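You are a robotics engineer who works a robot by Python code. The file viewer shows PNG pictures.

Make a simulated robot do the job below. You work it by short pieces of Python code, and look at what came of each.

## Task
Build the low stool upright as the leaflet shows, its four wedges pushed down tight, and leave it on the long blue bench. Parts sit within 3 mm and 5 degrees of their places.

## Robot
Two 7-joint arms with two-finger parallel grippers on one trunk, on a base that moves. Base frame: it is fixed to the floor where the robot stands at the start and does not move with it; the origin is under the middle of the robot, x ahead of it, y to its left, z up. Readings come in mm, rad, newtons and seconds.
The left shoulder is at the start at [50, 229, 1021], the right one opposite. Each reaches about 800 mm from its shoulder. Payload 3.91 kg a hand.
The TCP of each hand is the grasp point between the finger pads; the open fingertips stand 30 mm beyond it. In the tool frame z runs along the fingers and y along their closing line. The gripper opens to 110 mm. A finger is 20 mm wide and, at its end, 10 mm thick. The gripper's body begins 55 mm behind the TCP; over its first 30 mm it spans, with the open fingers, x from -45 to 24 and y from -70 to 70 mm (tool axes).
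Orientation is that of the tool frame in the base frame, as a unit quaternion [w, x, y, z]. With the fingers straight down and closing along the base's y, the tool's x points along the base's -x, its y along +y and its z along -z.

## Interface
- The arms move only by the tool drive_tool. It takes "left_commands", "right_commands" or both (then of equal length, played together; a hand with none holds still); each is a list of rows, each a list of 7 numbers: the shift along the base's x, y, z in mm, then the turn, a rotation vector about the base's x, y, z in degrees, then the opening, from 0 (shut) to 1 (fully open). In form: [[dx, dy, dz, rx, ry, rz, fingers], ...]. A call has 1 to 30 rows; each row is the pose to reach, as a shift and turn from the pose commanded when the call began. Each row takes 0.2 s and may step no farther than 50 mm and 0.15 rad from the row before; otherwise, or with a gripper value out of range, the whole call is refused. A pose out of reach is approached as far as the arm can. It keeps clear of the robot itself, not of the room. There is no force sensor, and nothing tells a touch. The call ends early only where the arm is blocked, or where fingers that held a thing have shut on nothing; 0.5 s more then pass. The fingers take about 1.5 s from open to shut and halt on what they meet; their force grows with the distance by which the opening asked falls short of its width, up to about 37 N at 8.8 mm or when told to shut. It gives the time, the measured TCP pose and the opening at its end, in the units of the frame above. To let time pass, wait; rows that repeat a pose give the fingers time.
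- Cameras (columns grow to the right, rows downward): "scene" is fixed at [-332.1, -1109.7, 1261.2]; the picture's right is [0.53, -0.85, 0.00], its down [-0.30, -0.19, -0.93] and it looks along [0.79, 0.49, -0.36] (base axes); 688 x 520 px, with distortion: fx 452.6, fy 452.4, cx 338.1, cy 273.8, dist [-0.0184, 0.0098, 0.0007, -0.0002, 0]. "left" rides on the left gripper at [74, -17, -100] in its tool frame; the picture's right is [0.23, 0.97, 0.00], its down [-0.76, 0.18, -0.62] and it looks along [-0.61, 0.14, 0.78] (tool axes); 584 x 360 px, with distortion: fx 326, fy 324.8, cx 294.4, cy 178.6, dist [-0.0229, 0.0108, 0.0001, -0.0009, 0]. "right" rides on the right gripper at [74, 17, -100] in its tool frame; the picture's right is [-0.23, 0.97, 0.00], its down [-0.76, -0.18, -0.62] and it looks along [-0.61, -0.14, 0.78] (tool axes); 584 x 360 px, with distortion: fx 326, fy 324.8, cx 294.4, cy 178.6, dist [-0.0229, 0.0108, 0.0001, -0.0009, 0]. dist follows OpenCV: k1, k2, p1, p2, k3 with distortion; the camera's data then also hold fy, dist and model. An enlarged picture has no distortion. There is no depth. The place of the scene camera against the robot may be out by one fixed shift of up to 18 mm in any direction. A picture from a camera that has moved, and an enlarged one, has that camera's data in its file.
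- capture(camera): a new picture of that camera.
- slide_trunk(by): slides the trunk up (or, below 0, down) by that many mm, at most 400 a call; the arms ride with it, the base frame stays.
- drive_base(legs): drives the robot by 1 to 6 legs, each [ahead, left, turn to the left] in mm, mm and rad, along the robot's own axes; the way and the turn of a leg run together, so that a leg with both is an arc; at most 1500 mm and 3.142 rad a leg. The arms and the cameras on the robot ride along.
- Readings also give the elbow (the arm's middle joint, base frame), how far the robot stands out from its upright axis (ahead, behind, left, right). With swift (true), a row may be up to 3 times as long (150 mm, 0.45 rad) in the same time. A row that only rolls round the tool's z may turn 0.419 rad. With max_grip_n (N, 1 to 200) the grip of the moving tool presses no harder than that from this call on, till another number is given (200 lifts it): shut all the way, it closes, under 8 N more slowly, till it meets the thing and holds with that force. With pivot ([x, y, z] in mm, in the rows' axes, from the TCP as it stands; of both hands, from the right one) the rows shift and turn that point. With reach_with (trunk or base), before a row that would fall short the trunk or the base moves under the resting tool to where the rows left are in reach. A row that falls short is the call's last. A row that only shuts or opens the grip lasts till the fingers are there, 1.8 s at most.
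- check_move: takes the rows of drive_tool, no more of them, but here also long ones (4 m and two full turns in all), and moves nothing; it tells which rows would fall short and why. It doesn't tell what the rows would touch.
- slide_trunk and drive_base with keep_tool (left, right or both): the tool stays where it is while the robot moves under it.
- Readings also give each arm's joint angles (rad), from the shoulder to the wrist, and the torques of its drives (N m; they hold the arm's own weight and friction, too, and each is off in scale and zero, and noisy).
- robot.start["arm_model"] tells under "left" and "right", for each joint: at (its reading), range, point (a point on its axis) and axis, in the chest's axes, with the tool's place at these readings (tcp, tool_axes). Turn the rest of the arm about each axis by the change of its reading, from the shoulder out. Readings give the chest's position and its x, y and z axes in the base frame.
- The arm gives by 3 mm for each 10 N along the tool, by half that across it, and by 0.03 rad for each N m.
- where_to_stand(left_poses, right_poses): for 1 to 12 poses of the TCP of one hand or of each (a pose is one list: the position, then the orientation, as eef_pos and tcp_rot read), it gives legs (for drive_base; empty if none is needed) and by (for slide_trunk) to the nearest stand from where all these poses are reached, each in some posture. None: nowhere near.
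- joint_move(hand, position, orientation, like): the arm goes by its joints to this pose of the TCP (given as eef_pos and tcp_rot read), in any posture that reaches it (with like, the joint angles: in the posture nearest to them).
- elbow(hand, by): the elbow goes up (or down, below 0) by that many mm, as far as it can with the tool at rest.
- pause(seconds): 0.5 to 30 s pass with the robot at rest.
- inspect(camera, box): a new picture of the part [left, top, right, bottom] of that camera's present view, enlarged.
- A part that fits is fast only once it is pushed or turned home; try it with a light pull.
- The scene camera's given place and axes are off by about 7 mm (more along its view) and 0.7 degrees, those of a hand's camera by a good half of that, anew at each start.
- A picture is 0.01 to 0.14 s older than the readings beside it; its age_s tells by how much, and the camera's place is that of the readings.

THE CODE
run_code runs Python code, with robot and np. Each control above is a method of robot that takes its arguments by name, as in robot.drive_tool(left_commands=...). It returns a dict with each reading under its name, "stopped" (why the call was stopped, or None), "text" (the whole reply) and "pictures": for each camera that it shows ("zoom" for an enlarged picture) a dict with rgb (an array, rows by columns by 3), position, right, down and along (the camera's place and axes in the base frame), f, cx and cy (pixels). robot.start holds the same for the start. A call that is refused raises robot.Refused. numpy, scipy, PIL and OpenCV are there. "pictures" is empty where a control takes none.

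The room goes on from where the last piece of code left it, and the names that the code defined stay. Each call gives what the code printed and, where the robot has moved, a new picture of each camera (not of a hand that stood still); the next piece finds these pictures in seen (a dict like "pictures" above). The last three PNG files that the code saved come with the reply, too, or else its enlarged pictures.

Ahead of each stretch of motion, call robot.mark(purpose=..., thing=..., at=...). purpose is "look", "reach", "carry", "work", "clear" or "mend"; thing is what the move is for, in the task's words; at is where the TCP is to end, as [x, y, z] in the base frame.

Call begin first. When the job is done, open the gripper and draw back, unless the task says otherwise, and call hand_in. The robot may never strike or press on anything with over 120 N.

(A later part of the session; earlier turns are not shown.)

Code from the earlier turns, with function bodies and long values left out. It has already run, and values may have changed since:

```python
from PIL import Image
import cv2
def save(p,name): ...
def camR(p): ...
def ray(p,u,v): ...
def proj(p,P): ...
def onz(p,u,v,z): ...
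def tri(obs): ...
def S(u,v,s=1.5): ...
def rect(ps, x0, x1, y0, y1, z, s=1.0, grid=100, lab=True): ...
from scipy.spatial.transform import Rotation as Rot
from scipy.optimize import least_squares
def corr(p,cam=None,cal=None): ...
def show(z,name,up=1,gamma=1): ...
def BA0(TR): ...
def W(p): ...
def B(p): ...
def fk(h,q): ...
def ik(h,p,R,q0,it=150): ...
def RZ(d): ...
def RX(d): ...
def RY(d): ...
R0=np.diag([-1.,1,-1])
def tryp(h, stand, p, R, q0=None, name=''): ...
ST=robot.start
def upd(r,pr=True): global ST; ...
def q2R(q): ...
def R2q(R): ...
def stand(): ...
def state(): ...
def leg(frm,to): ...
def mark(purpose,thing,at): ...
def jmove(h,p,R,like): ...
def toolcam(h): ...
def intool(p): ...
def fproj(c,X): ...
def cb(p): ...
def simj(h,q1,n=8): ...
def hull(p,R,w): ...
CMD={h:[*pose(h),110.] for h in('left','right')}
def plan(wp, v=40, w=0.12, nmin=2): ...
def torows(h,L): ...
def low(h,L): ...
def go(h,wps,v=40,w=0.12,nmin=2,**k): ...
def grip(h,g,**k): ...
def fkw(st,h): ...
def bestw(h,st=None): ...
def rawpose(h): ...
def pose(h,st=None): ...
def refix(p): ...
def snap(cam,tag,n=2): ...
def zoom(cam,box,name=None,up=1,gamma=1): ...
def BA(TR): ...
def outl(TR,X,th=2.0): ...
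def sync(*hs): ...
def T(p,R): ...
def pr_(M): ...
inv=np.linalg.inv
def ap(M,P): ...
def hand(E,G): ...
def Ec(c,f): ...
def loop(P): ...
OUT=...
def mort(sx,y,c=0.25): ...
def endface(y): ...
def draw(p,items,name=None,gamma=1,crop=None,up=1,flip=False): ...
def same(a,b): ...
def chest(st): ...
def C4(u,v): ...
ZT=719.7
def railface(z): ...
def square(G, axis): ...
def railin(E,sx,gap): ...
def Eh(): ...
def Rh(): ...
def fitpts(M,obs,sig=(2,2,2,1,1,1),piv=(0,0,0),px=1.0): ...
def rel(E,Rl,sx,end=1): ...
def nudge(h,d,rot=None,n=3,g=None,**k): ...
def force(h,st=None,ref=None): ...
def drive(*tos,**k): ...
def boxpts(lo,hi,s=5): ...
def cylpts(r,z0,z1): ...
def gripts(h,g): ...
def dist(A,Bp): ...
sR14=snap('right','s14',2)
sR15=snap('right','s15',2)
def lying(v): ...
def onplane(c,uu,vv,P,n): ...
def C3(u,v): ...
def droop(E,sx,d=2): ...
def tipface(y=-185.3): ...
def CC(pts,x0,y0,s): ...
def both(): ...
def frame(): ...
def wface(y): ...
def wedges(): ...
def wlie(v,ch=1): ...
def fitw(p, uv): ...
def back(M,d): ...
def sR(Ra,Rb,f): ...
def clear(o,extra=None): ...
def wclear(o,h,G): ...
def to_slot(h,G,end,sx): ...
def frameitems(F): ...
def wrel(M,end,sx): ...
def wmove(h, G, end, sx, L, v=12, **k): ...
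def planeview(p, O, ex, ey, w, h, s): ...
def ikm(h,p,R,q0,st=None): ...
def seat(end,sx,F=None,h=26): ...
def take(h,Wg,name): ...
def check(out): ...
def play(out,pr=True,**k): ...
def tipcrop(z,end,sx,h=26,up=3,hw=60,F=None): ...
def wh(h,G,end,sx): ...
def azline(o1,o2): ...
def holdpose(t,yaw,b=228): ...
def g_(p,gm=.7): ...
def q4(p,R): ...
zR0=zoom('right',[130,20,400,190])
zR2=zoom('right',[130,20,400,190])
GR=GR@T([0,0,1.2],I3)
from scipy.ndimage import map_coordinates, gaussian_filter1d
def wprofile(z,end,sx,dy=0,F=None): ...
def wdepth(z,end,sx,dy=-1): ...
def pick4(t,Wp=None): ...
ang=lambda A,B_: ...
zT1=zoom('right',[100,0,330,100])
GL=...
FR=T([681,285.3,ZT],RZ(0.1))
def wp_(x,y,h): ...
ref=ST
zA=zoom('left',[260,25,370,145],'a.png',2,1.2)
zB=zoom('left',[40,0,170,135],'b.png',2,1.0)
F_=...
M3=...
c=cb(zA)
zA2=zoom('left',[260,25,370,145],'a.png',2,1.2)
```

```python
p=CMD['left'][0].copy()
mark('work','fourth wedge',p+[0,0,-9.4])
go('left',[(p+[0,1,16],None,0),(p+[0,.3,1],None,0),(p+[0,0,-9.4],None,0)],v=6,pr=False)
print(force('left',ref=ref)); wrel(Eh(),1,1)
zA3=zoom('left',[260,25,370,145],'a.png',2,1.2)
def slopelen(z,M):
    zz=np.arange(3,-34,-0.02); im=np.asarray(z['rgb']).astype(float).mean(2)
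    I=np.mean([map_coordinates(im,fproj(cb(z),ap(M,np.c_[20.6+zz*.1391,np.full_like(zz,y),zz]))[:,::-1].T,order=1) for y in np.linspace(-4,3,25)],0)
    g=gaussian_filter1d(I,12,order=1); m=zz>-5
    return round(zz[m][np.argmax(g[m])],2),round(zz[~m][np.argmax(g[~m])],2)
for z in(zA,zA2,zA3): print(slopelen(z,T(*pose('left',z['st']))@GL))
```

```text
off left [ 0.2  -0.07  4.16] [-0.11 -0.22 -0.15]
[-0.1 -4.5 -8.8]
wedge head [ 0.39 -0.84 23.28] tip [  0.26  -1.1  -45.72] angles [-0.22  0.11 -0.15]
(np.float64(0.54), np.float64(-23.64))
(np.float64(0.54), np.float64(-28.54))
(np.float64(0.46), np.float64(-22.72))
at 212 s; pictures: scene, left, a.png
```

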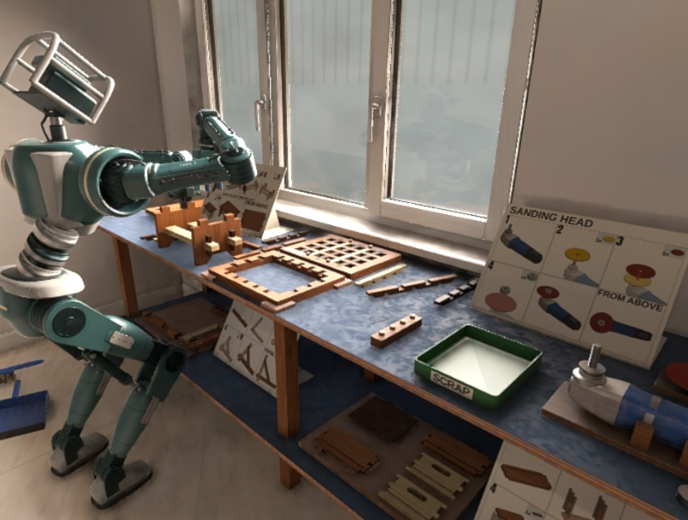

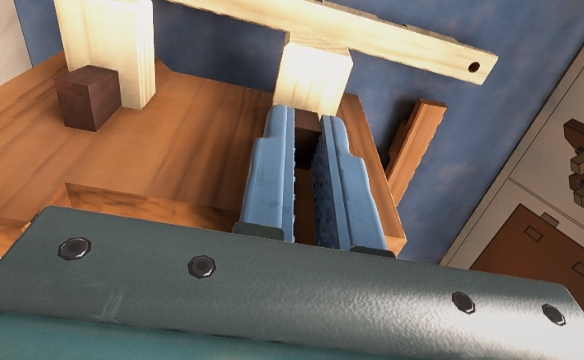

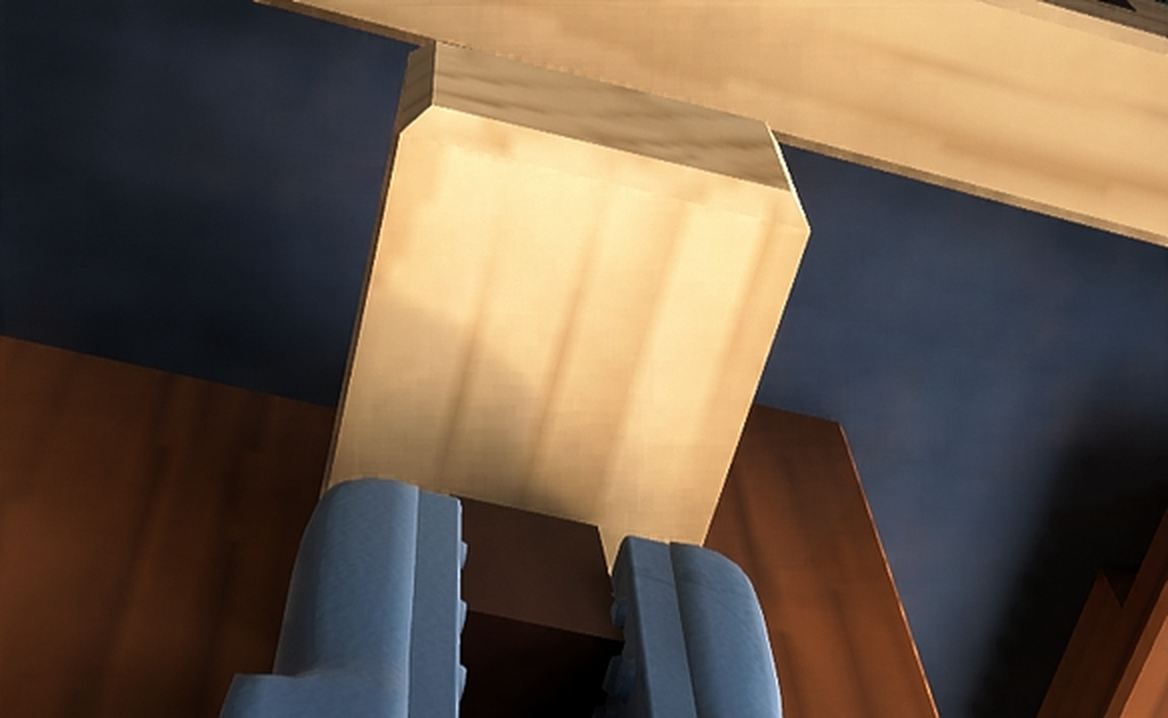

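```python
mark('work','fourth wedge',CMD['left'][0]+[0,0,8.4])
nudge('left',[0,0,8.4],pr=False); print(force('left',ref=ref)); wrel(Eh(),1,1)
zA4=zoom('left',[260,25,370,145],'a.png',2,1.2); print(slopelen(zA4,Eh()))
zs5=zoom('scene',[190,215,250,260]); print(*wdepth(zs5,-1,1),'|',*wdepth(zs5,-1,-1,-2))
```

```text
off left [-0.77  0.32 -3.73] [ 0.06  0.02 -0.09]
[-0.7 -2.7  5.7]
wedge head [ 0.84  0.19 23.76] tip [  0.91   0.21 -45.24] angles [ 0.02 -0.06 -0.09]
(np.float64(0.46), np.float64(-22.5))
23.6 23.4 69.2 2.35 -25.85 | 24.35 24.15 69.2 2.35 -26.0
at 213 s; pictures: scene, a.png
```

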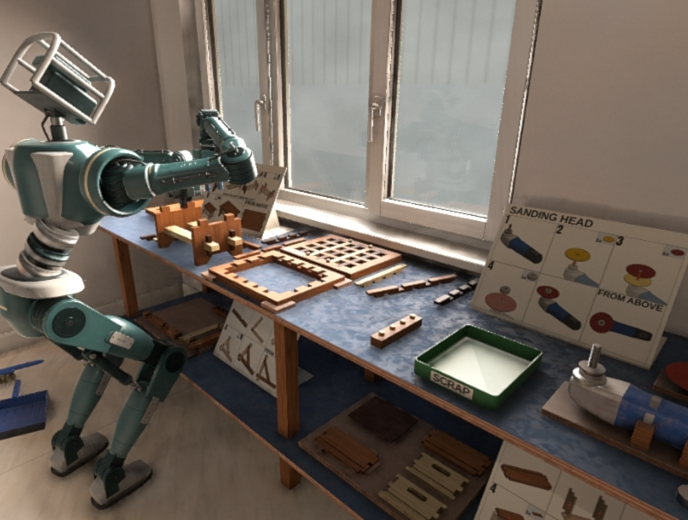

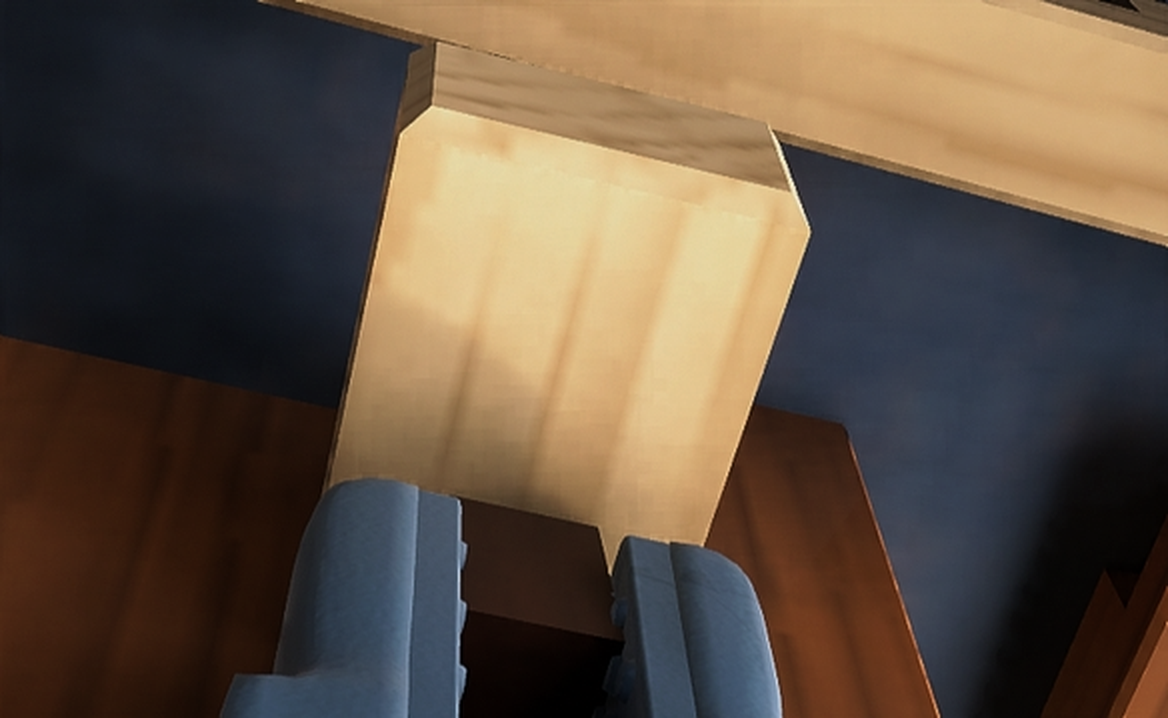

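```python
upd(robot.pause(seconds=2.0),False); print(force('left',ref=ref)); wrel(Eh(),1,1)
zA5=zoom('left',[260,25,370,145]); print(slopelen(zA5,Eh()), ST['time'])
```

```text
[-0.1 -1.6  5.1]
wedge head [-0.24  0.42 24.34] tip [ -0.3    0.53 -44.66] angles [ 0.09  0.05 -0.15]
(np.float64(0.46), np.float64(-23.08)) 214.8
at 215 s; pictures: scene, 1195_zoom.png
```

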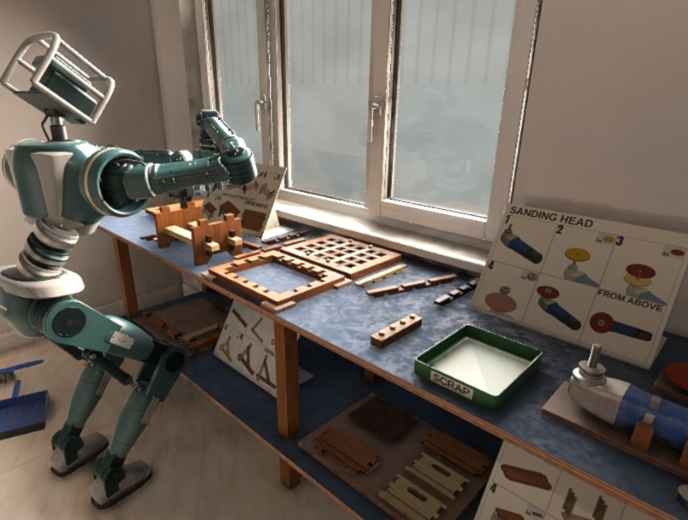

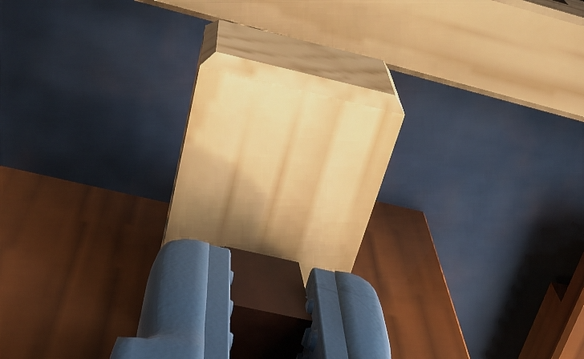

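```python
TOP=T([933.5,808,739.5],RZ(0))   # underside centre; x along the length
def topsegs():
    o=loop([np.array(p,float) for p in[(-170,-110,0),(170,-110,0),(170,110,0),(-170,110,0)]])+loop([np.array(p,float) for p in[(-170,-110,18),(170,-110,18),(170,110,18),(-170,110,18)]])
    for sx in(-130,130):
        for sy in(-50,50):
            for z in(0,20): o+=loop([np.array([sx+x,sy+y,z]) for x,y in[(-10.25,-15.25),(10.25,-15.25),(10.25,15.25),(-10.25,15.25)]])
    return o
Rd=RZ(-90)@R0
def RT(pitch,yaw=0): return RZ(yaw)@RY(-90+pitch)@Rd
def simulate(h,L,st=None,step=2):
    q=np.array(ST[h+'_joint angles'])
    for i,(p,R,g) in enumerate(L):
        m,q2,pts=ikm(h,p,R,q,st)
        if i%step==0 or i==len(L)-1: print(i,p.round(),'m %.2f'%m,'dq %.2f'%abs(q2-q).max(),[round(float(x),2) for x in q2],'elb',pts[3].round(),'wr',pts[5].round())
        q=q2
p=CMD['left'][0]+[0,0,-3]
wA=[(p+[0,8,28],Rd,28),([725,520,900],RT(75,-10),50),([715,680,890],RT(35,-25),85),([690,790,830],RT(14,-10),110),([688,808,ZT+82],RT(9),110)]
wB=[([792,808,ZT+72],RT(9),110),([780,808,890],RT(0),20),([640,830,900],RT(0,-30),20),([652,682,900],RT(0,-70),20),([681,427,900],RT(0,-90),20),([681,427,870],RT(0,-90),20)]
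o=plan({'left':wA+wB},v=40); check(o); simulate('left',o['left'])
ims=[draw(globals()[k],[(TOP,topsegs())],None,.7) for k in('sR14','sR15','sL14','sR27')]
ims=[cv2.resize(x,(876,540),interpolation=cv2.INTER_AREA)[::-1,::-1] for x in ims]
Image.fromarray(np.vstack([np.hstack(ims[:2]),np.hstack(ims[2:])])).save('a.png'); draw(zT1,[(TOP,topsegs())],'b.png',.7,None,2);
```

```text
every row is in reach
left 47 rows; lowest finger, body above bench [ 3.7 12. ]
0 [726. 439. 847.] m 0.52 dq 0.19 [1.7, 0.33, -1.71, 1.58, 1.7, -1.48, -0.53] elb [ 559.  686. 1062.] wr [ 728.  438. 1037.]
2 [726. 458. 876.] m 0.55 dq 0.07 [1.78, 0.41, -1.71, 1.66, 1.71, -1.46, -0.58] elb [ 544.  706. 1084.] wr [ 714.  459. 1066.]
4 [725. 513. 900.] m 0.60 dq 0.12 [1.8, 0.63, -1.66, 1.84, 1.58, -1.4, -0.72] elb [ 501.  762. 1082.] wr [ 681.  521. 1084.]
6 [724. 559. 899.] m 0.53 dq 0.11 [1.68, 0.86, -1.55, 1.98, 1.41, -1.3, -0.85] elb [ 451.  807. 1050.] wr [ 647.  581. 1072.]
8 [721. 603. 897.] m 0.45 dq 0.11 [1.51, 1.08, -1.41, 2.07, 1.31, -1.12, -1.04] elb [ 392.  838. 1018.] wr [ 616.  641. 1051.]
10 [718. 647. 894.] m 0.43 dq 0.15 [1.31, 1.27, -1.29, 2.08, 1.33, -0.84, -1.28] elb [ 331.  853. 1003.] wr [ 590.  701. 1023.]
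12 [713. 695. 887.] m 0.47 dq 0.16 [1.14, 1.43, -1.23, 2.04, 1.47, -0.51, -1.56] elb [ 282.  857. 1005.] wr [565. 757. 988.]
14 [699. 753. 859.] m 0.52 dq 0.20 [0.94, 1.55, -1.24, 1.99, 1.55, -0.12, -1.71] elb [ 246.  855. 1015.] wr [530. 800. 932.]
16 [690. 793. 826.] m 0.61 dq 0.26 [0.75, 1.55, -1.26, 1.9, 1.57, 0.25, -1.75] elb [ 243.  854. 1011.] wr [507. 821. 870.]
18 [692. 808. 800.] m 0.64 dq 0.11 [0.65, 1.48, -1.26, 1.87, 1.89, 0.46, -2.08] elb [256. 854. 991.] wr [505. 808. 829.]
20 [780. 808. 792.] m 0.84 dq 0.19 [0.95, 1.23, -1.44, 1.6, 1.99, 0.36, -2.16] elb [326. 847. 956.] wr [592. 808. 822.]
22 [791. 808. 812.] m 0.88 dq 0.03 [1.03, 1.22, -1.5, 1.6, 1.97, 0.38, -2.12] elb [333. 847. 962.] wr [602. 808. 833.]
24 [785. 808. 872.] m 0.80 dq 0.08 [1.18, 1.3, -1.57, 1.7, 2.06, 0.39, -2.18] elb [318. 853. 987.] wr [595. 808. 880.]
26 [766. 810. 893.] m 0.79 dq 0.39 [1.06, 1.37, -1.41, 1.73, 1.66, 0.33, -1.81] elb [294. 855. 990.] wr [577. 827. 893.]
28 [693. 821. 898.] m 0.76 dq 0.33 [0.95, 1.58, -1.37, 1.75, 0.82, 0.51, -0.96] elb [ 237.  854. 1019.] wr [511. 877. 898.]
30 [640. 830. 900.] m 0.84 dq 0.15 [0.81, 1.67, -1.29, 1.67, 0.52, 0.83, -0.68] elb [ 217.  850. 1038.] wr [474. 922. 900.]
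32 [641. 813. 900.] m 0.96 dq 0.10 [0.76, 1.59, -1.18, 1.56, 0.3, 1.01, -0.5] elb [ 236.  854. 1021.] wr [498. 937. 900.]
34 [645. 766. 900.] m 0.90 dq 0.08 [0.76, 1.5, -1.11, 1.56, 0.14, 1.1, -0.39] elb [ 255.  855. 1003.] wr [530. 917. 900.]
36 [650. 707. 900.] m 0.85 dq 0.08 [0.79, 1.39, -1.07, 1.59, -0.02, 1.16, -0.29] elb [280. 854. 981.] wr [569. 879. 900.]
38 [656. 645. 900.] m 0.85 dq 0.06 [0.83, 1.28, -1.06, 1.66, -0.13, 1.14, -0.21] elb [307. 850. 962.] wr [600. 826. 900.]
40 [666. 556. 900.] m 0.73 dq 0.09 [0.87, 1.13, -1.09, 1.78, -0.24, 0.98, -0.13] elb [345. 838. 937.] wr [628. 743. 900.]
42 [676. 472. 900.] m 0.70 dq 0.10 [0.93, 0.94, -1.14, 1.81, -0.37, 0.87, -0.02] elb [397. 813. 913.] wr [655. 661. 900.]
44 [681. 428. 900.] m 0.76 dq 0.06 [0.96, 0.8, -1.17, 1.76, -0.43, 0.89, 0.03] elb [432. 790. 901.] wr [678. 618. 900.]
46 [681. 427. 870.] m 0.81 dq 0.04 [0.9, 0.76, -1.16, 1.7, -0.46, 0.93, -0.02] elb [430. 782. 885.] wr [681. 617. 870.]
at 215 s; pictures: scene, a.png, b.png
```

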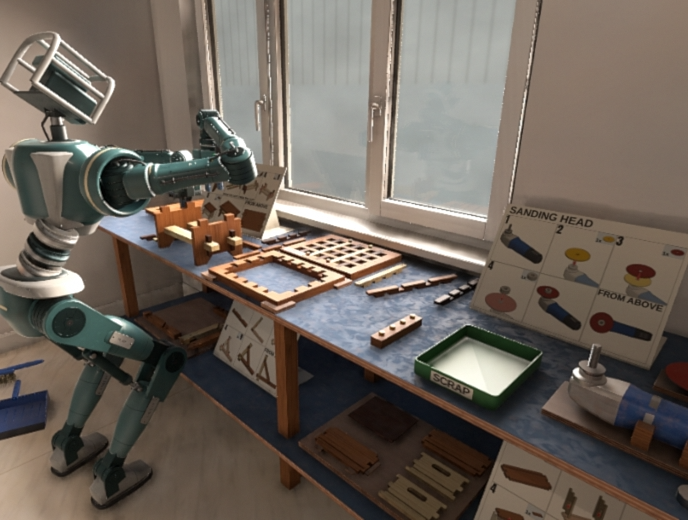

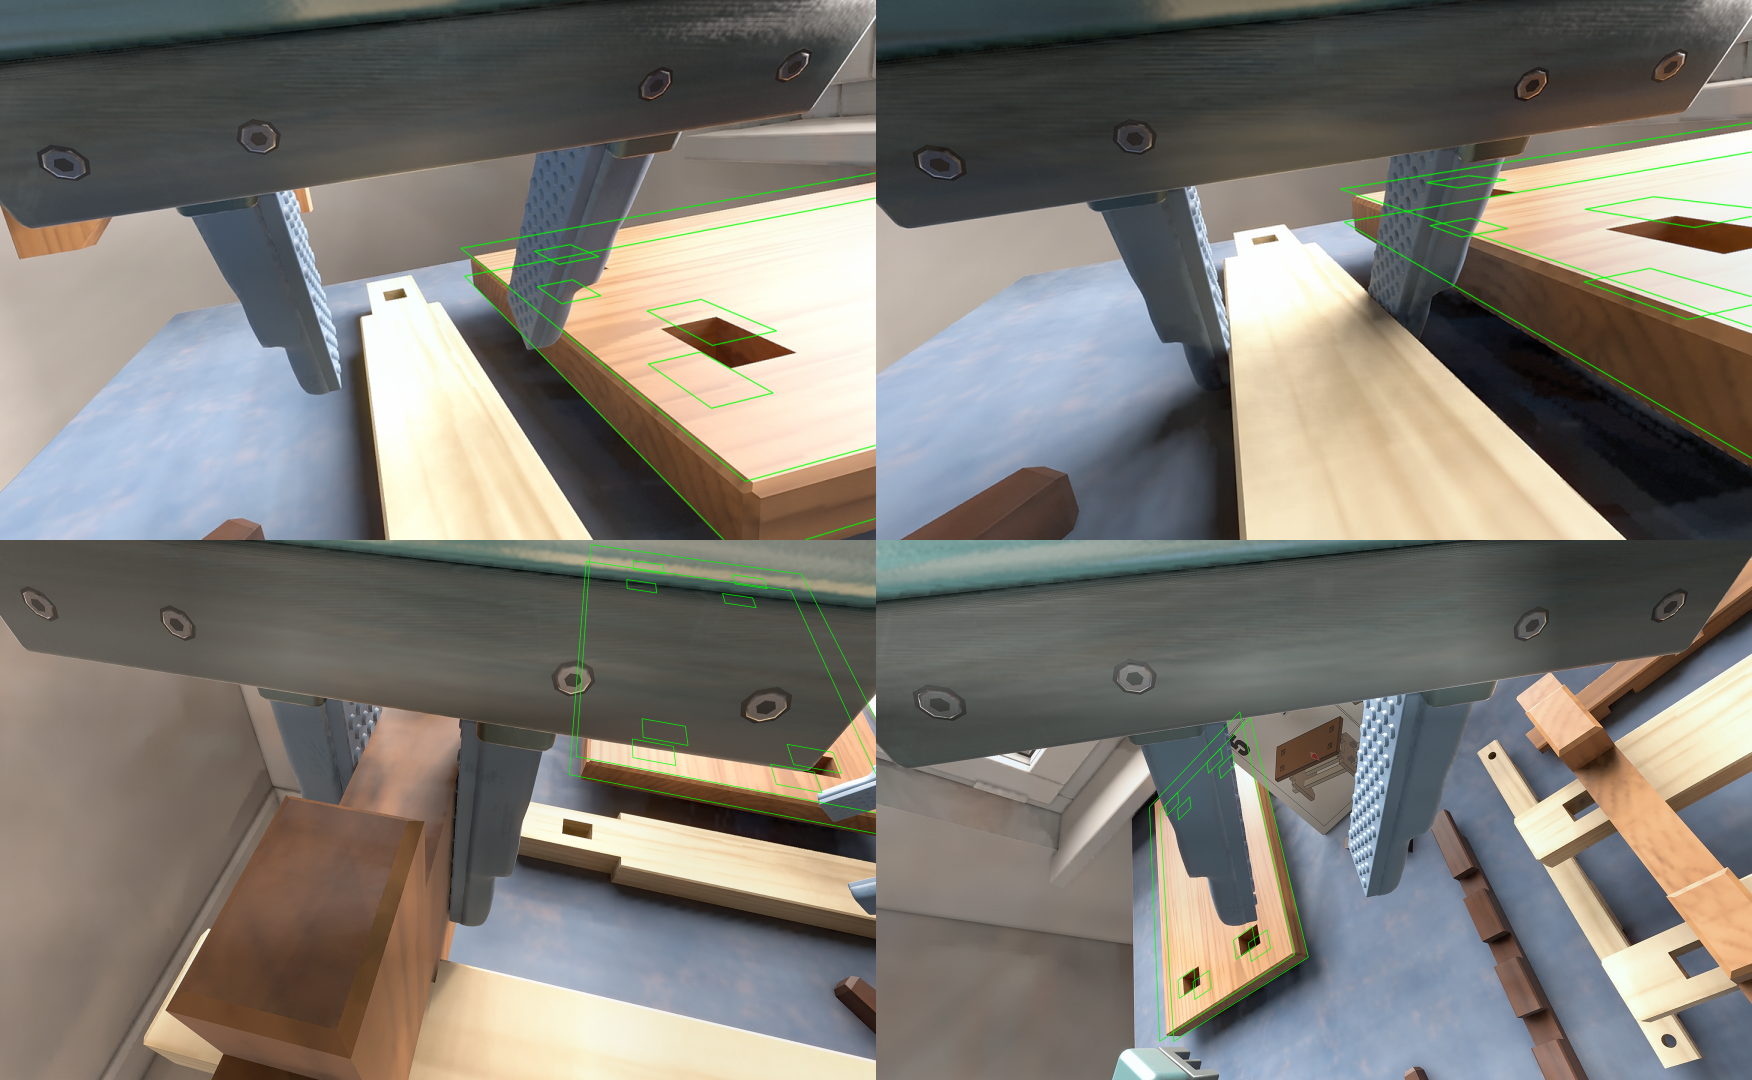

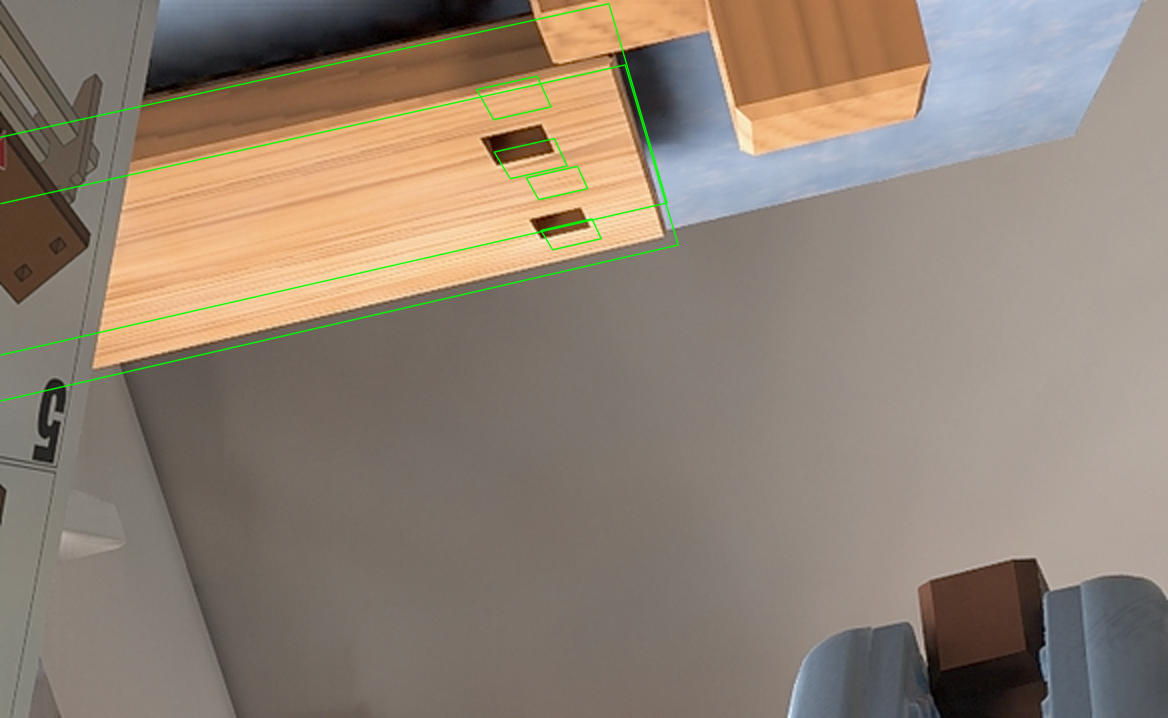

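```python
def MT(p,u,v): 
    H_,W_=p['rgb'].shape[:2]; return ((875-u%876+.5)*W_/876-.5,(539-v%540+.5)*H_/540-.5)
obsT=[(sR14,[(-140.25,-34.75,20),(-119.75,-34.75,20),(-119.75,-65.25,20),(-140.25,-65.25,20)],[MT(sR14,*x) for x in[(662,329),(716,317),(795,352),(731,368)]]),
 (sR15,[(-140.25,-34.75,20),(-119.75,-34.75,20),(-140.25,-65.25,20)],[MT(sR15,*x) for x in[(1608,229),(1675,216),(1724,253)]]),
 (zT1,[(-119.75,-65.25,20),(-140.25,-65.25,20),(-140.25,-34.75,20),(-119.75,-34.75,20),(-119.75,34.75,20),(-140.25,34.75,20),(-140.25,65.25,20),(-119.75,65.25,20)],[S(*x,2) for x in[(481,138),(542,125),(553,152),(497,165),(530,219),(581,208),(589,227),(541,238)]])]
TOP=fitpts(TOP,obsT,sig=(10,10,10,.1,.1,3),piv=(-130,0,20)); print(TOP[:3,3],np.degrees(np.arctan2(TOP[1,0],TOP[0,0])))
ims=[draw(globals()[k],[(TOP,topsegs())],None,.7) for k in('sR14','sR15','sL14','sR27')]
ims=[cv2.resize(x,(876,540),interpolation=cv2.INTER_AREA)[::-1,::-1] for x in ims]
Image.fromarray(np.vstack([np.hstack(ims[:2]),np.hstack(ims[2:])])).save('a.png'); draw(zT1,[(TOP,topsegs())],'b.png',.7,None,2);
zs7=zoom('scene',[160,190,220,235]); draw(zs7,[(TOP,topsegs())],'c.png',.7,None,2);
```

```text
fit [ 2.33 -4.95 -4.84  0.08  0.01 -0.32] rms px 1.441617444014259
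[935.8 802.4 734.6] -0.3205182119298318
at 215 s; pictures: a.png, b.png, c.png
```

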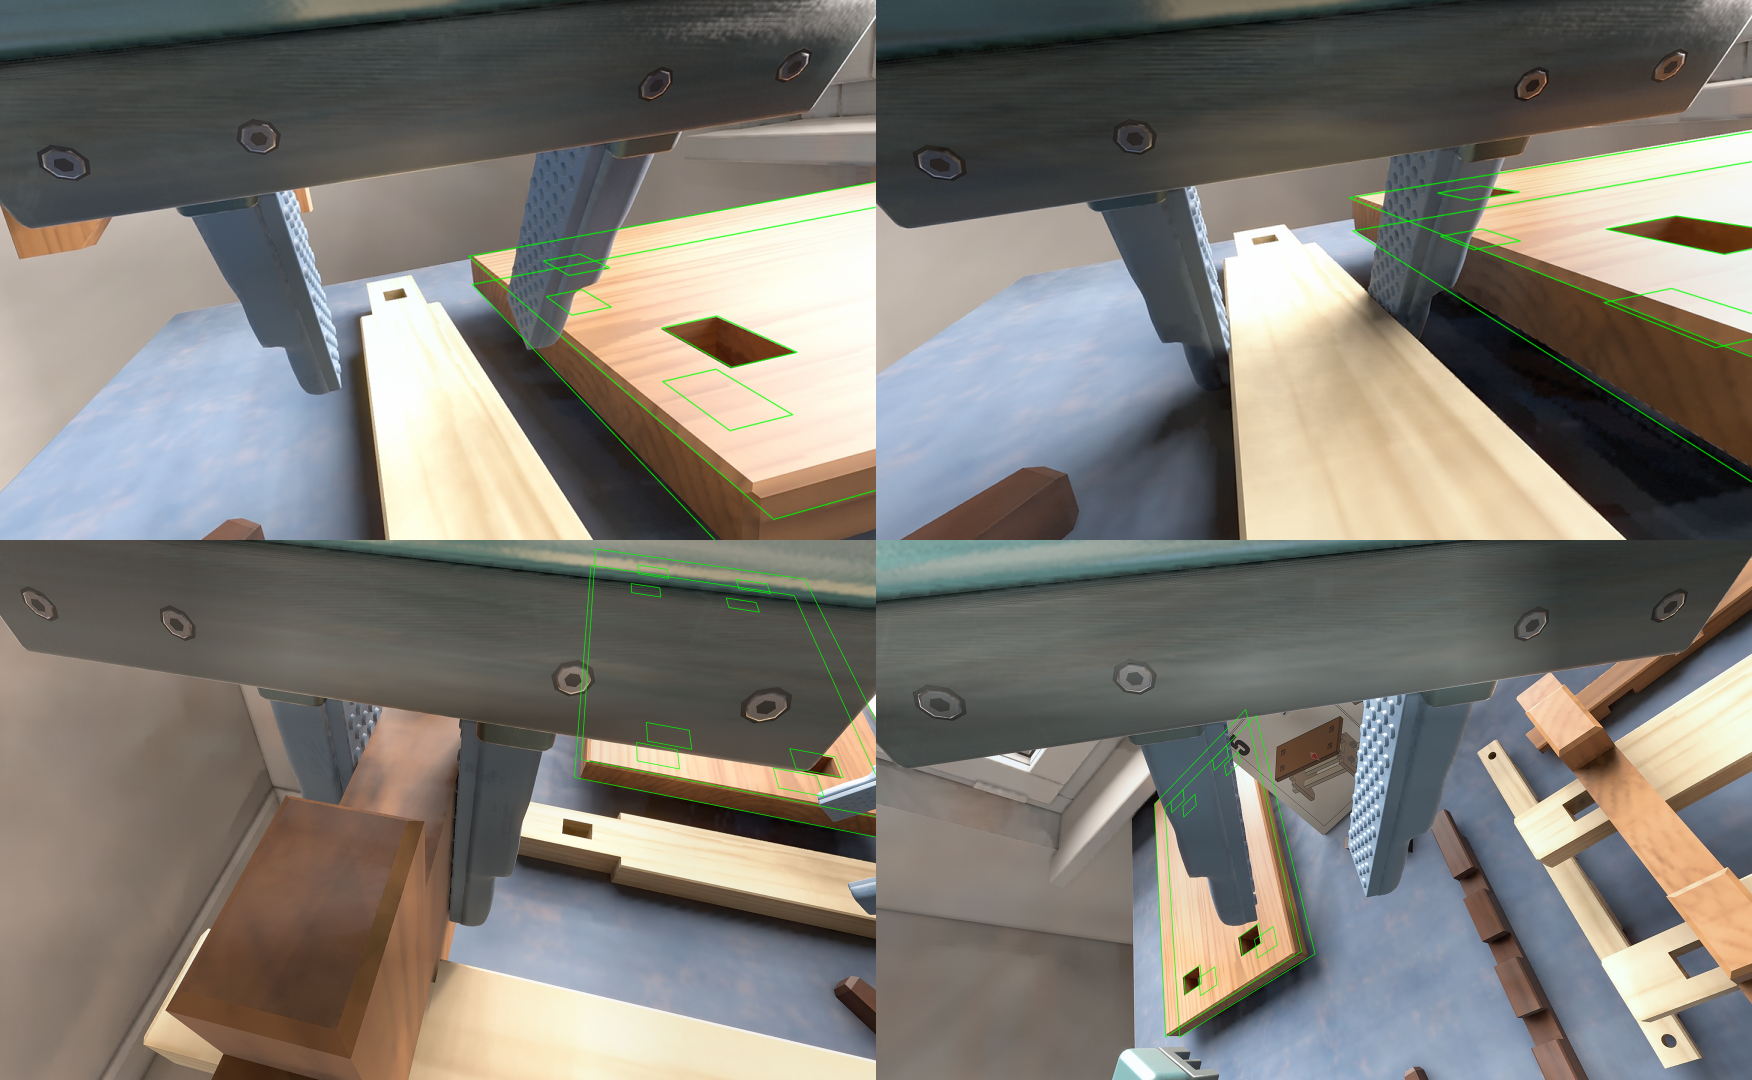

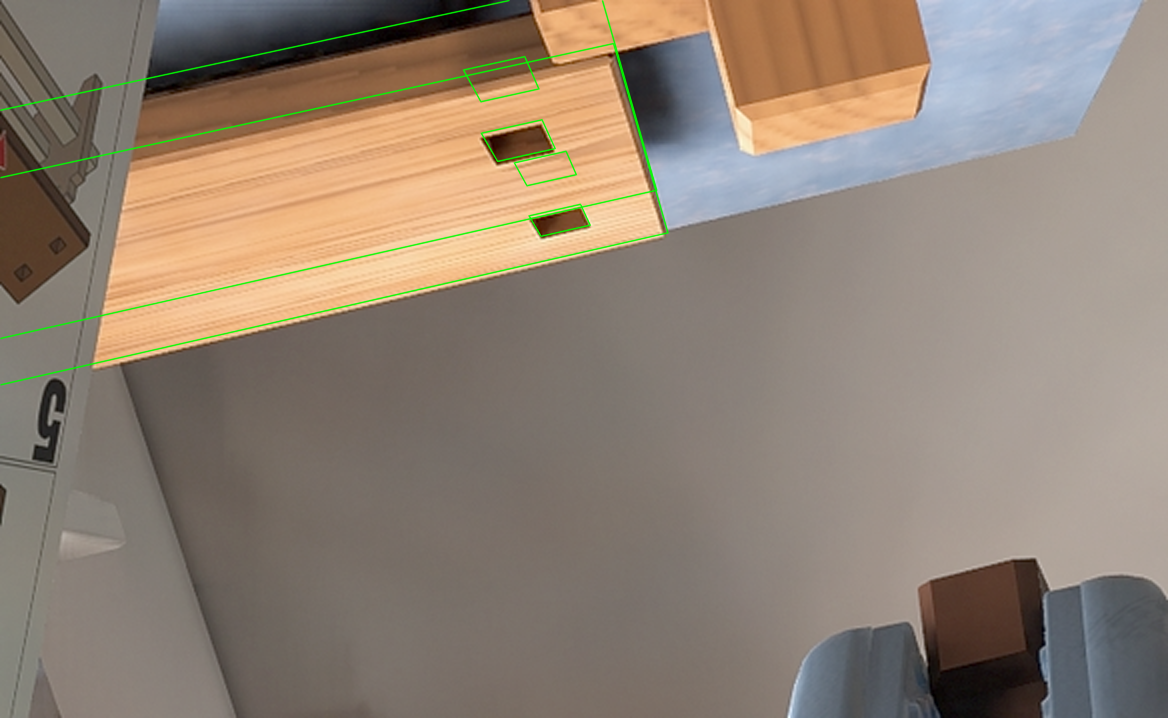

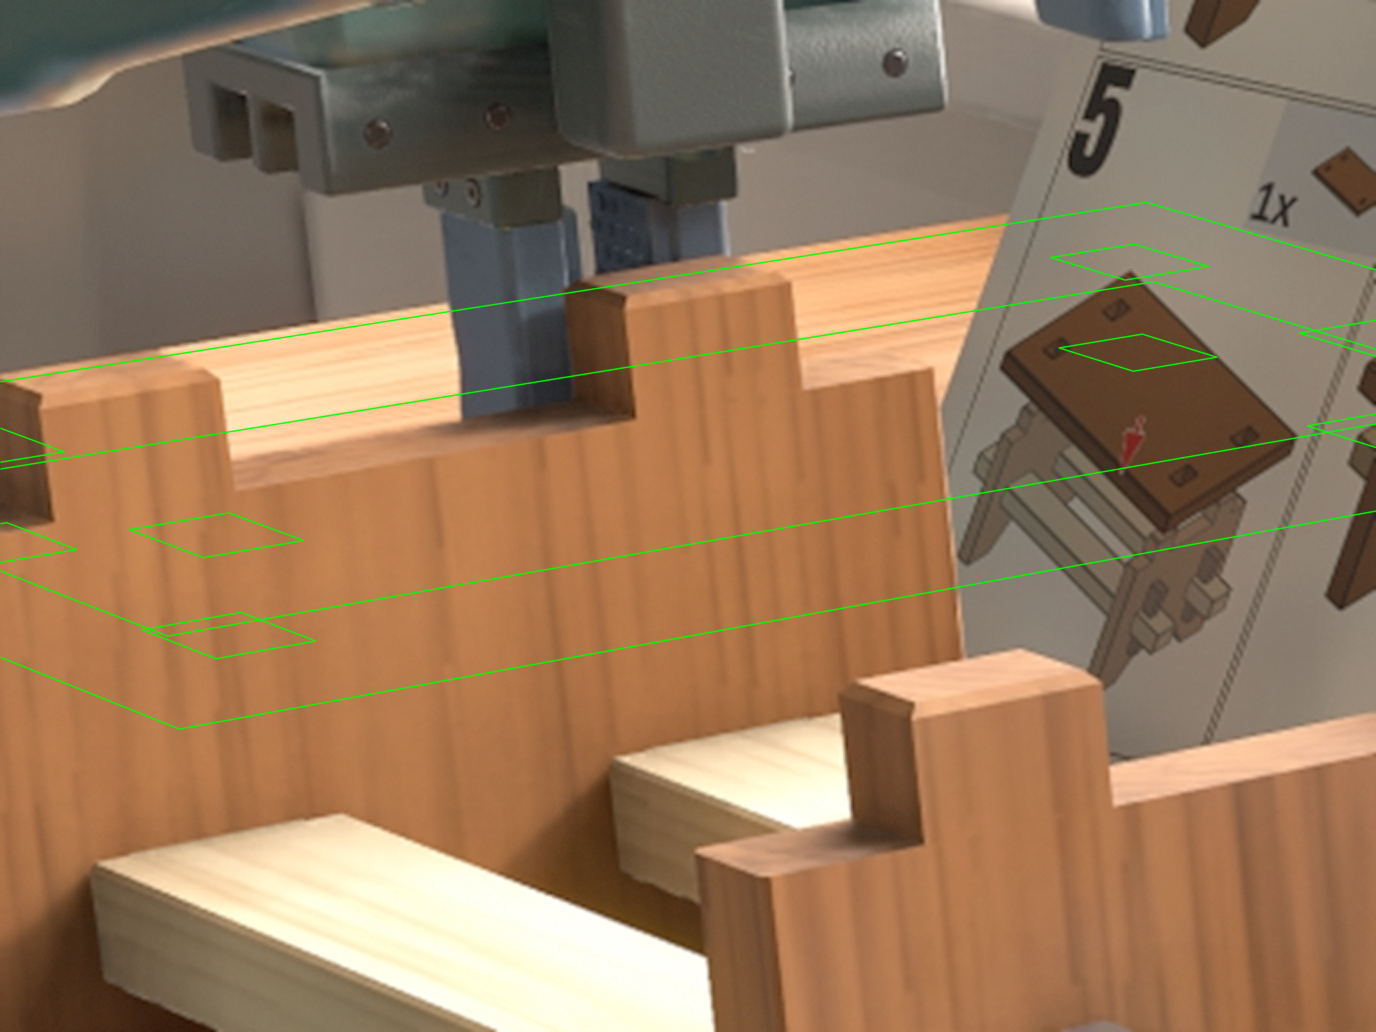

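```python
def topsegs():
    o=sum([loop([np.array(p,float) for p in[(-170,-105,z),(170,-105,z),(170,105,z),(-170,105,z)]]) for z in(0,18)],[])
    for sx in(-130,130):
        for sy in(-50,50):
            for z in(0,20): o+=loop([np.array([sx+x,sy+y,z]) for x,y in[(-10.25,-15.25),(10.25,-15.25),(10.25,15.25),(-10.25,15.25)]])
    return o
TP=boxpts((-170,-105,0),(170,105,20),6)
p,R,_=CMD['left']; p=p+[0,0,-2.6]
mark('clear','fourth wedge',p+[0,8,28])
play({'left':[(p,R,0),(p,R,28)]},pr=False)
zA6=zoom('left',[260,25,370,180],'a.png',2,1.0); zB6=zoom('left',[40,0,170,135],'b.png',2,1.0)
wA=[(p+[0,9,28],Rd,28),([722,520,895],RT(75,-10),50),([695,680,885],RT(35,-22),85),([662,785,835],RT(10,-8),110),([662,803,ZT+80],RT(4),110)]
o=plan({'left':wA},v=36,w=.11); ok=check(o); clear(o,ap(TOP,TP)); simulate('left',o['left'],step=3)
```

```text
off left [ 0.85  0.38 -1.48] [-0.02 -0.01 -0.09]
every row is in reach
left 18 rows; lowest finger, body above bench [11. 14.]
left to things [  6.  17.  40.  67.  84. 101. 119. 136. 121. 109. 101.  98.  96.  93.  89.  82.  79.  78.]
hand to hand [177. 185. 210. 244. 278. 314. 349. 383. 412. 437. 464. 491. 521. 550. 577. 596. 606. 609.]
0 [726. 442. 852.] m 0.52 dq 0.19 [1.72, 0.34, -1.71, 1.59, 1.71, -1.49, -0.54] elb [ 557.  688. 1066.] wr [ 727.  441. 1042.]
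3 [723. 507. 894.] m 0.60 dq 0.12 [1.79, 0.61, -1.67, 1.83, 1.59, -1.41, -0.69] elb [ 506.  756. 1082.] wr [ 683.  513. 1079.]
6 [714. 582. 893.] m 0.44 dq 0.13 [1.59, 0.99, -1.49, 2.07, 1.32, -1.22, -0.89] elb [ 418.  827. 1031.] wr [ 623.  609. 1058.]
9 [701. 654. 888.] m 0.36 dq 0.18 [1.28, 1.35, -1.3, 2.15, 1.27, -0.78, -1.22] elb [ 308.  856. 1006.] wr [ 567.  705. 1014.]
12 [679. 729. 871.] m 0.39 dq 0.21 [0.99, 1.61, -1.28, 2.12, 1.12, -0.18, -1.25] elb [ 232.  853. 1026.] wr [512. 776. 949.]
15 [662. 791. 827.] m -1.00 dq 0.19 [2.48, 2.02, -2.55, 2.04, -0.17, 0.02, -0.32] elb [166. 813. 918.] wr [465. 835. 929.]
17 [662. 803. 800.] m -1.00 dq 0.08 [2.59, 2.25, -2.55, 2.01, -0.19, 0.02, -0.49] elb [152. 773. 859.] wr [441. 847. 899.]
at 215 s; pictures: scene, left, a.png, b.png
```

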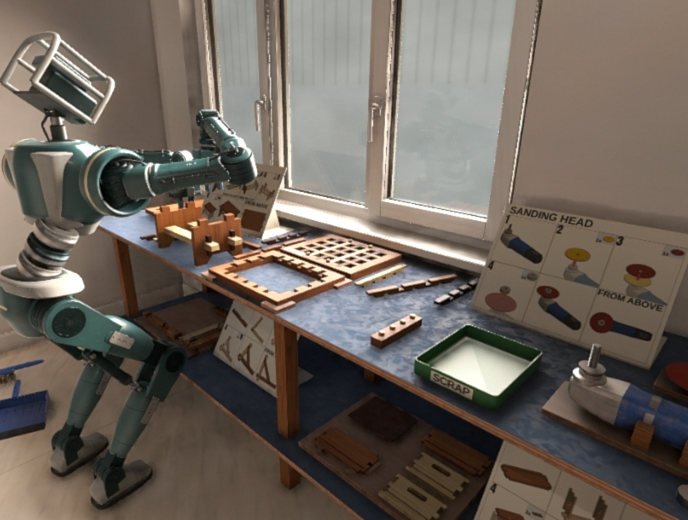

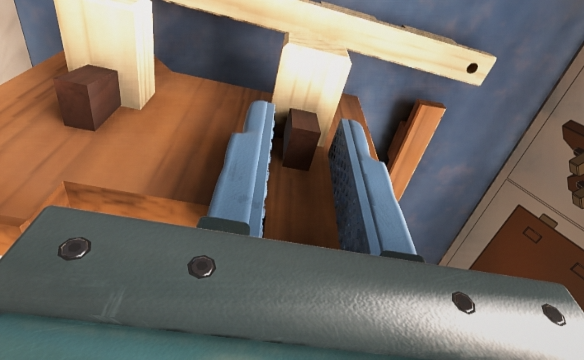

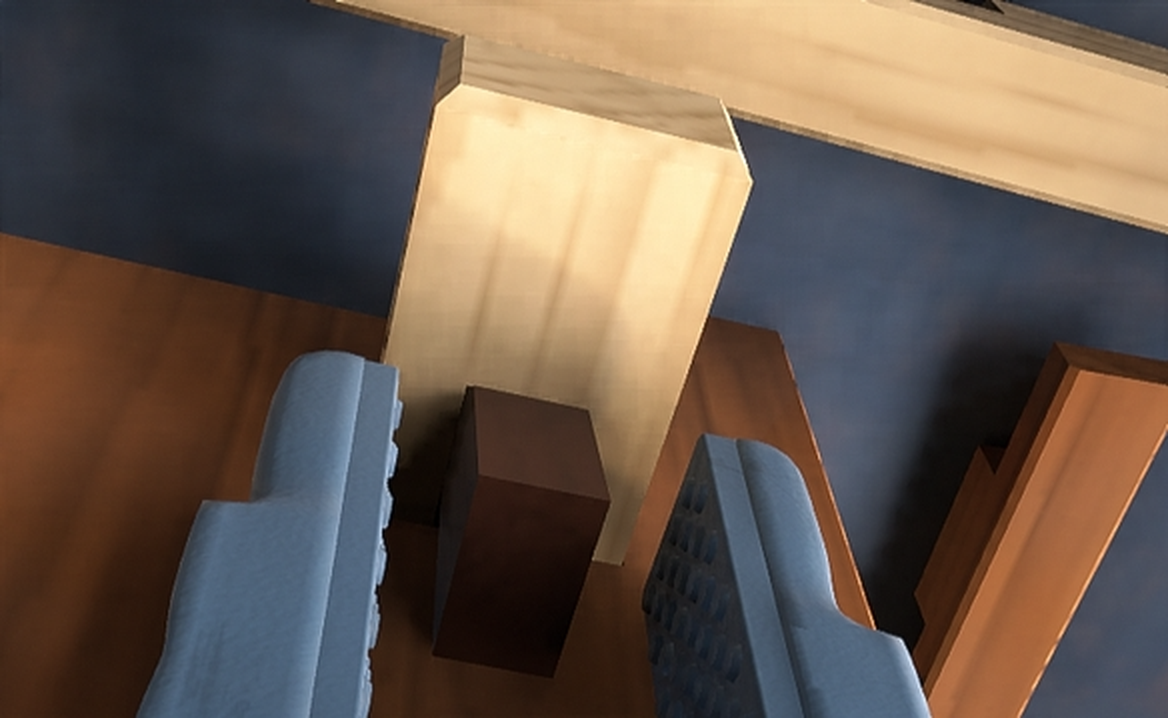

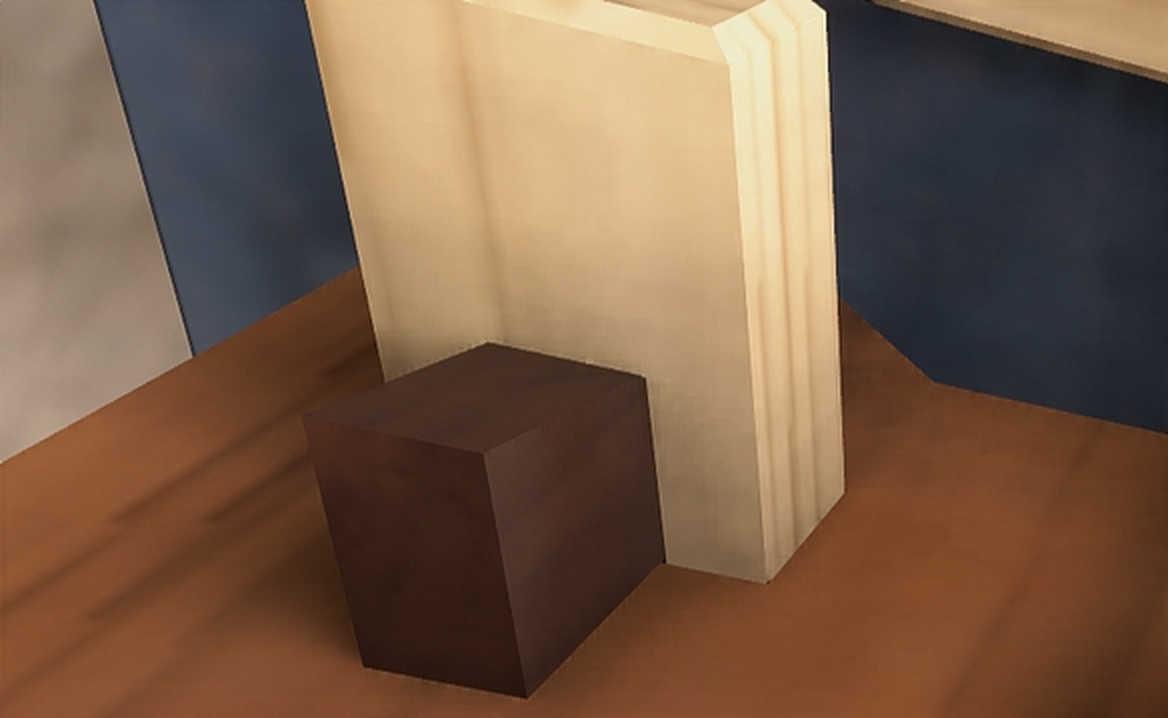

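```python
F_=fitpts(FR,[(zA6,[[30,183.3,75],[60,183.3,75],[60,140,75]],[S(*x,2) for x in[(434,107),(752,181),(624,565)]]),
  (zB6,[[-30,183.3,75],[-45+6.4,157,75],[-30,140,75],[-45+6.4,140,75]],[S(*x,2) for x in[(729,64),(645,377),(766,583),(666,563)]])],sig=(3,3,3,.3,.3,.5),piv=(45,150,75),px=1)
M4=fitpts(seat(1,1,F_,h=24),[(zA6,[(20.6,5.9,0),(20.6,-5.9,0),(0,5.9,0),(0,-5.9,0)],[S(*x,2) for x in[(478,476),(610,501),(433,655),(554,677)]])],sig=(.15,.4,3,.5,.5,.5))
print((inv(seat(1,1,F_,h=0))@M4)[:3,3])
```

```text
fit [ 0.39  0.43  0.35 -0.13 -0.08 -0.11] rms px 0.5757796255801528
fit [ 0.   -0.65 -0.67  0.08 -0.38  0.22] rms px 0.7451907760931934
[ 0.  -0.7 23.3]
at 215 s; pictures: none, as the robot has not moved
```

```python
print('zR0 (scene 21.5)',slopelen(zR0,T(*pose('right',zR0['st']))@GR),'zR2 (scene 28.3)',slopelen(zR2,T(*pose('right',zR2['st']))@GR))
def sim2(h,L,q=None,sub=6,pr=True,step=2):
    st=stand();C=RZ(st[2]);c0=np.array([st[0],st[1],st[3]]);q=np.array(ST[h+'_joint angles'] if q is None else q);out=[];pp,Rp,_=CMD[h];worst=0
    for i,(p,R,g) in enumerate(L):
        q0=q.copy()
        for k in range(1,sub+4):
            f=min(1,k/sub);pt=C.T@(pp+(p-pp)*f-c0);Rt=C.T@sR(Rp,R,f)
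            P,Q,pts,ax=fk(h,q);e=np.r_[(pt-P)/300,Rot.from_matrix(Rt@Q.T).as_rotvec()];J=np.r_[np.cross(ax,P-pts).T/300,ax.T]
            q=q+J.T@np.linalg.solve(J@J.T+1e-3*np.eye(6),e)
        pp,Rp=p,R;out.append(q.copy());worst=max(worst,abs(q-q0).max())
        if pr and (i%step==0 or i==len(L)-1): print(i,p.round(),'dq %.2f'%abs(q-q0).max(),[round(float(x),2) for x in q],'elb',(C@pts[3]+c0).round())
    return np.array(out),worst
p=CMD['left'][0]
def pathA(y1,y2): return [(p+[0,9,28],Rd,28),([722,520,895],RT(75,y1*.4),50),([700,680,885],RT(35,y1),85),([674,785,835],RT(10,y2),110),([672,803,ZT+80],RT(4),110)]
for y1,y2 in((-30,-15),(-22,-8),(-15,-8),(-10,-4),(0,0)):
    Q_,w_=sim2('left',plan({'left':pathA(y1,y2)},v=36,w=.11)['left'],pr=False); print(y1,y2,round(w_,2),Q_[-1].round(2),Q_[:,4].round(1))
```

```text
zR0 (scene 21.5) (np.float64(2.3), np.float64(-19.32)) zR2 (scene 28.3) (np.float64(1.44), np.float64(-27.94))
-30 -15 1.09 [ 1.2  1.5 -1.9  1.9  4.9 -0.7 -5.1] [1.6 1.6 1.5 1.5 1.4 1.4 1.4 1.3 1.4 1.4 1.5 1.7 1.8 2.2 3.2 4.  4.4 4.7 4.9 4.9]
-22 -8 1.04 [ 2.8  2.2 -3.   1.9 -0.7  0.  -0. ] [ 1.6  1.6  1.5  1.5  1.4  1.3  1.3  1.3  1.2  1.3  1.3  1.3  1.1  0.1 -0.5 -0.6 -0.6 -0.6]
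-15 -8 1.15 [ 1.4  1.5 -2.2  1.9 -1.4 -0.7  1.2] [ 1.6  1.6  1.5  1.5  1.4  1.3  1.3  1.2  1.1  1.1  1.1  1.   0.8 -0.2 -1.4 -1.5 -1.4 -1.4]
-10 -4 0.89 [ 1.1  1.5 -1.9  1.9 -1.4 -0.7  1.2] [ 1.6  1.6  1.5  1.4  1.4  1.3  1.2  1.1  1.1  1.   0.9  0.7  0.3 -0.6 -1.2 -1.3 -1.4]
0 0 0.58 [ 1.1  1.5 -1.8  1.9 -1.4 -0.7  1.2] [ 1.6  1.6  1.5  1.4  1.4  1.3  1.2  1.1  0.9  0.8  0.7  0.5  0.1 -0.4 -1.  -1.3 -1.4]
at 215 s; pictures: none, as the robot has not moved
```

```python
wB=[([798,803,ZT+72],RT(4),110),([798,803,ZT+62],RT(9),20),([780,803,890],RT(0),20),([650,820,900],RT(0,-30),20),([652,682,900],RT(0,-70),20),([681,425,900],RT(0,-90),20),([681,425,870],RT(0,-90),20)]
for y1,y2 in((-40,-25),(-30,-15),(-25,-12),(-22,-8),(-15,-8),(0,0),(15,8)):
    o=plan({'left':pathA(y1,y2)},v=60,w=.18)['left']+[(np.array(a,float),b,c) for a,b,c in wB]
    print(y1,y2,len(o),robot.check_move(left_commands=torows('left',o))['text'])
```

```text
-40 -25 21 every row is in reach
-30 -15 20 every row is in reach
-25 -12 20 every row is in reach
-22 -8 19 every row is in reach
-15 -8 20 every row is in reach
0 0 20 every row is in reach
15 8 20 every row is in reach
at 215 s; pictures: scene
```

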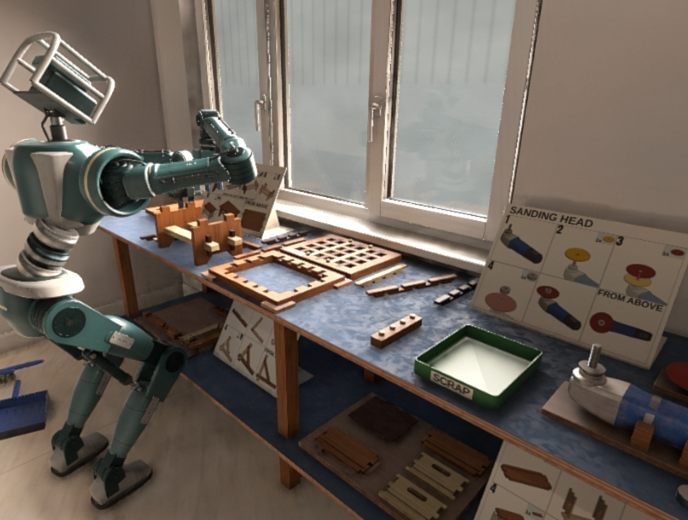

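```python
o=plan({'left':pathA(-25,-12)[:3]},v=36,w=.11); ok=check(o); clear(o,ap(TOP,TP))
if ok:
    mark('reach','stool top',o['left'][-1][0]); play(o)
    sL42=snap('left','sL42'); draw(sL42,[(TOP,topsegs())],'a.png',.7)
```

```text
every row is in reach
left 12 rows; lowest finger, body above bench [102.6 139.5]
left to things [  6.  17.  41.  68.  85. 101. 120. 136. 120. 107. 100.  97.]
hand to hand [177. 185. 211. 244. 279. 316. 351. 385. 411. 436. 457. 467.]
t 218.4 stand [ 280.6  312.5   11.5 1025.7]
  left [698.8 679.7 884.8] rot [  34.7  -54.5 -104.7] w 85.8 q [1.267, 1.435, -1.351, 2.072, 1.504, -0.56, -1.58] tq [7.35, 3.26, 5.35, 0.42, -0.11, 0.42, 0.06] elb [ 273.5  851.9 1010.2]
  right [690.8 167.4 984.8] rot [ 0.3 -0.3 90. ] w 34.4 q [1.778, 0.949, -1.302, 2.019, 1.885, -1.899, -0.227] tq [14.54, -2.31, 4.18, -1.78, 0.0, 0.14, 0.03] elb [ 608.2 -102.4 1069.9]
  off left [-1.25 -0.31 -0.19] [-0.    0.05  0.06]
at 218 s; pictures: scene, left, a.png
```

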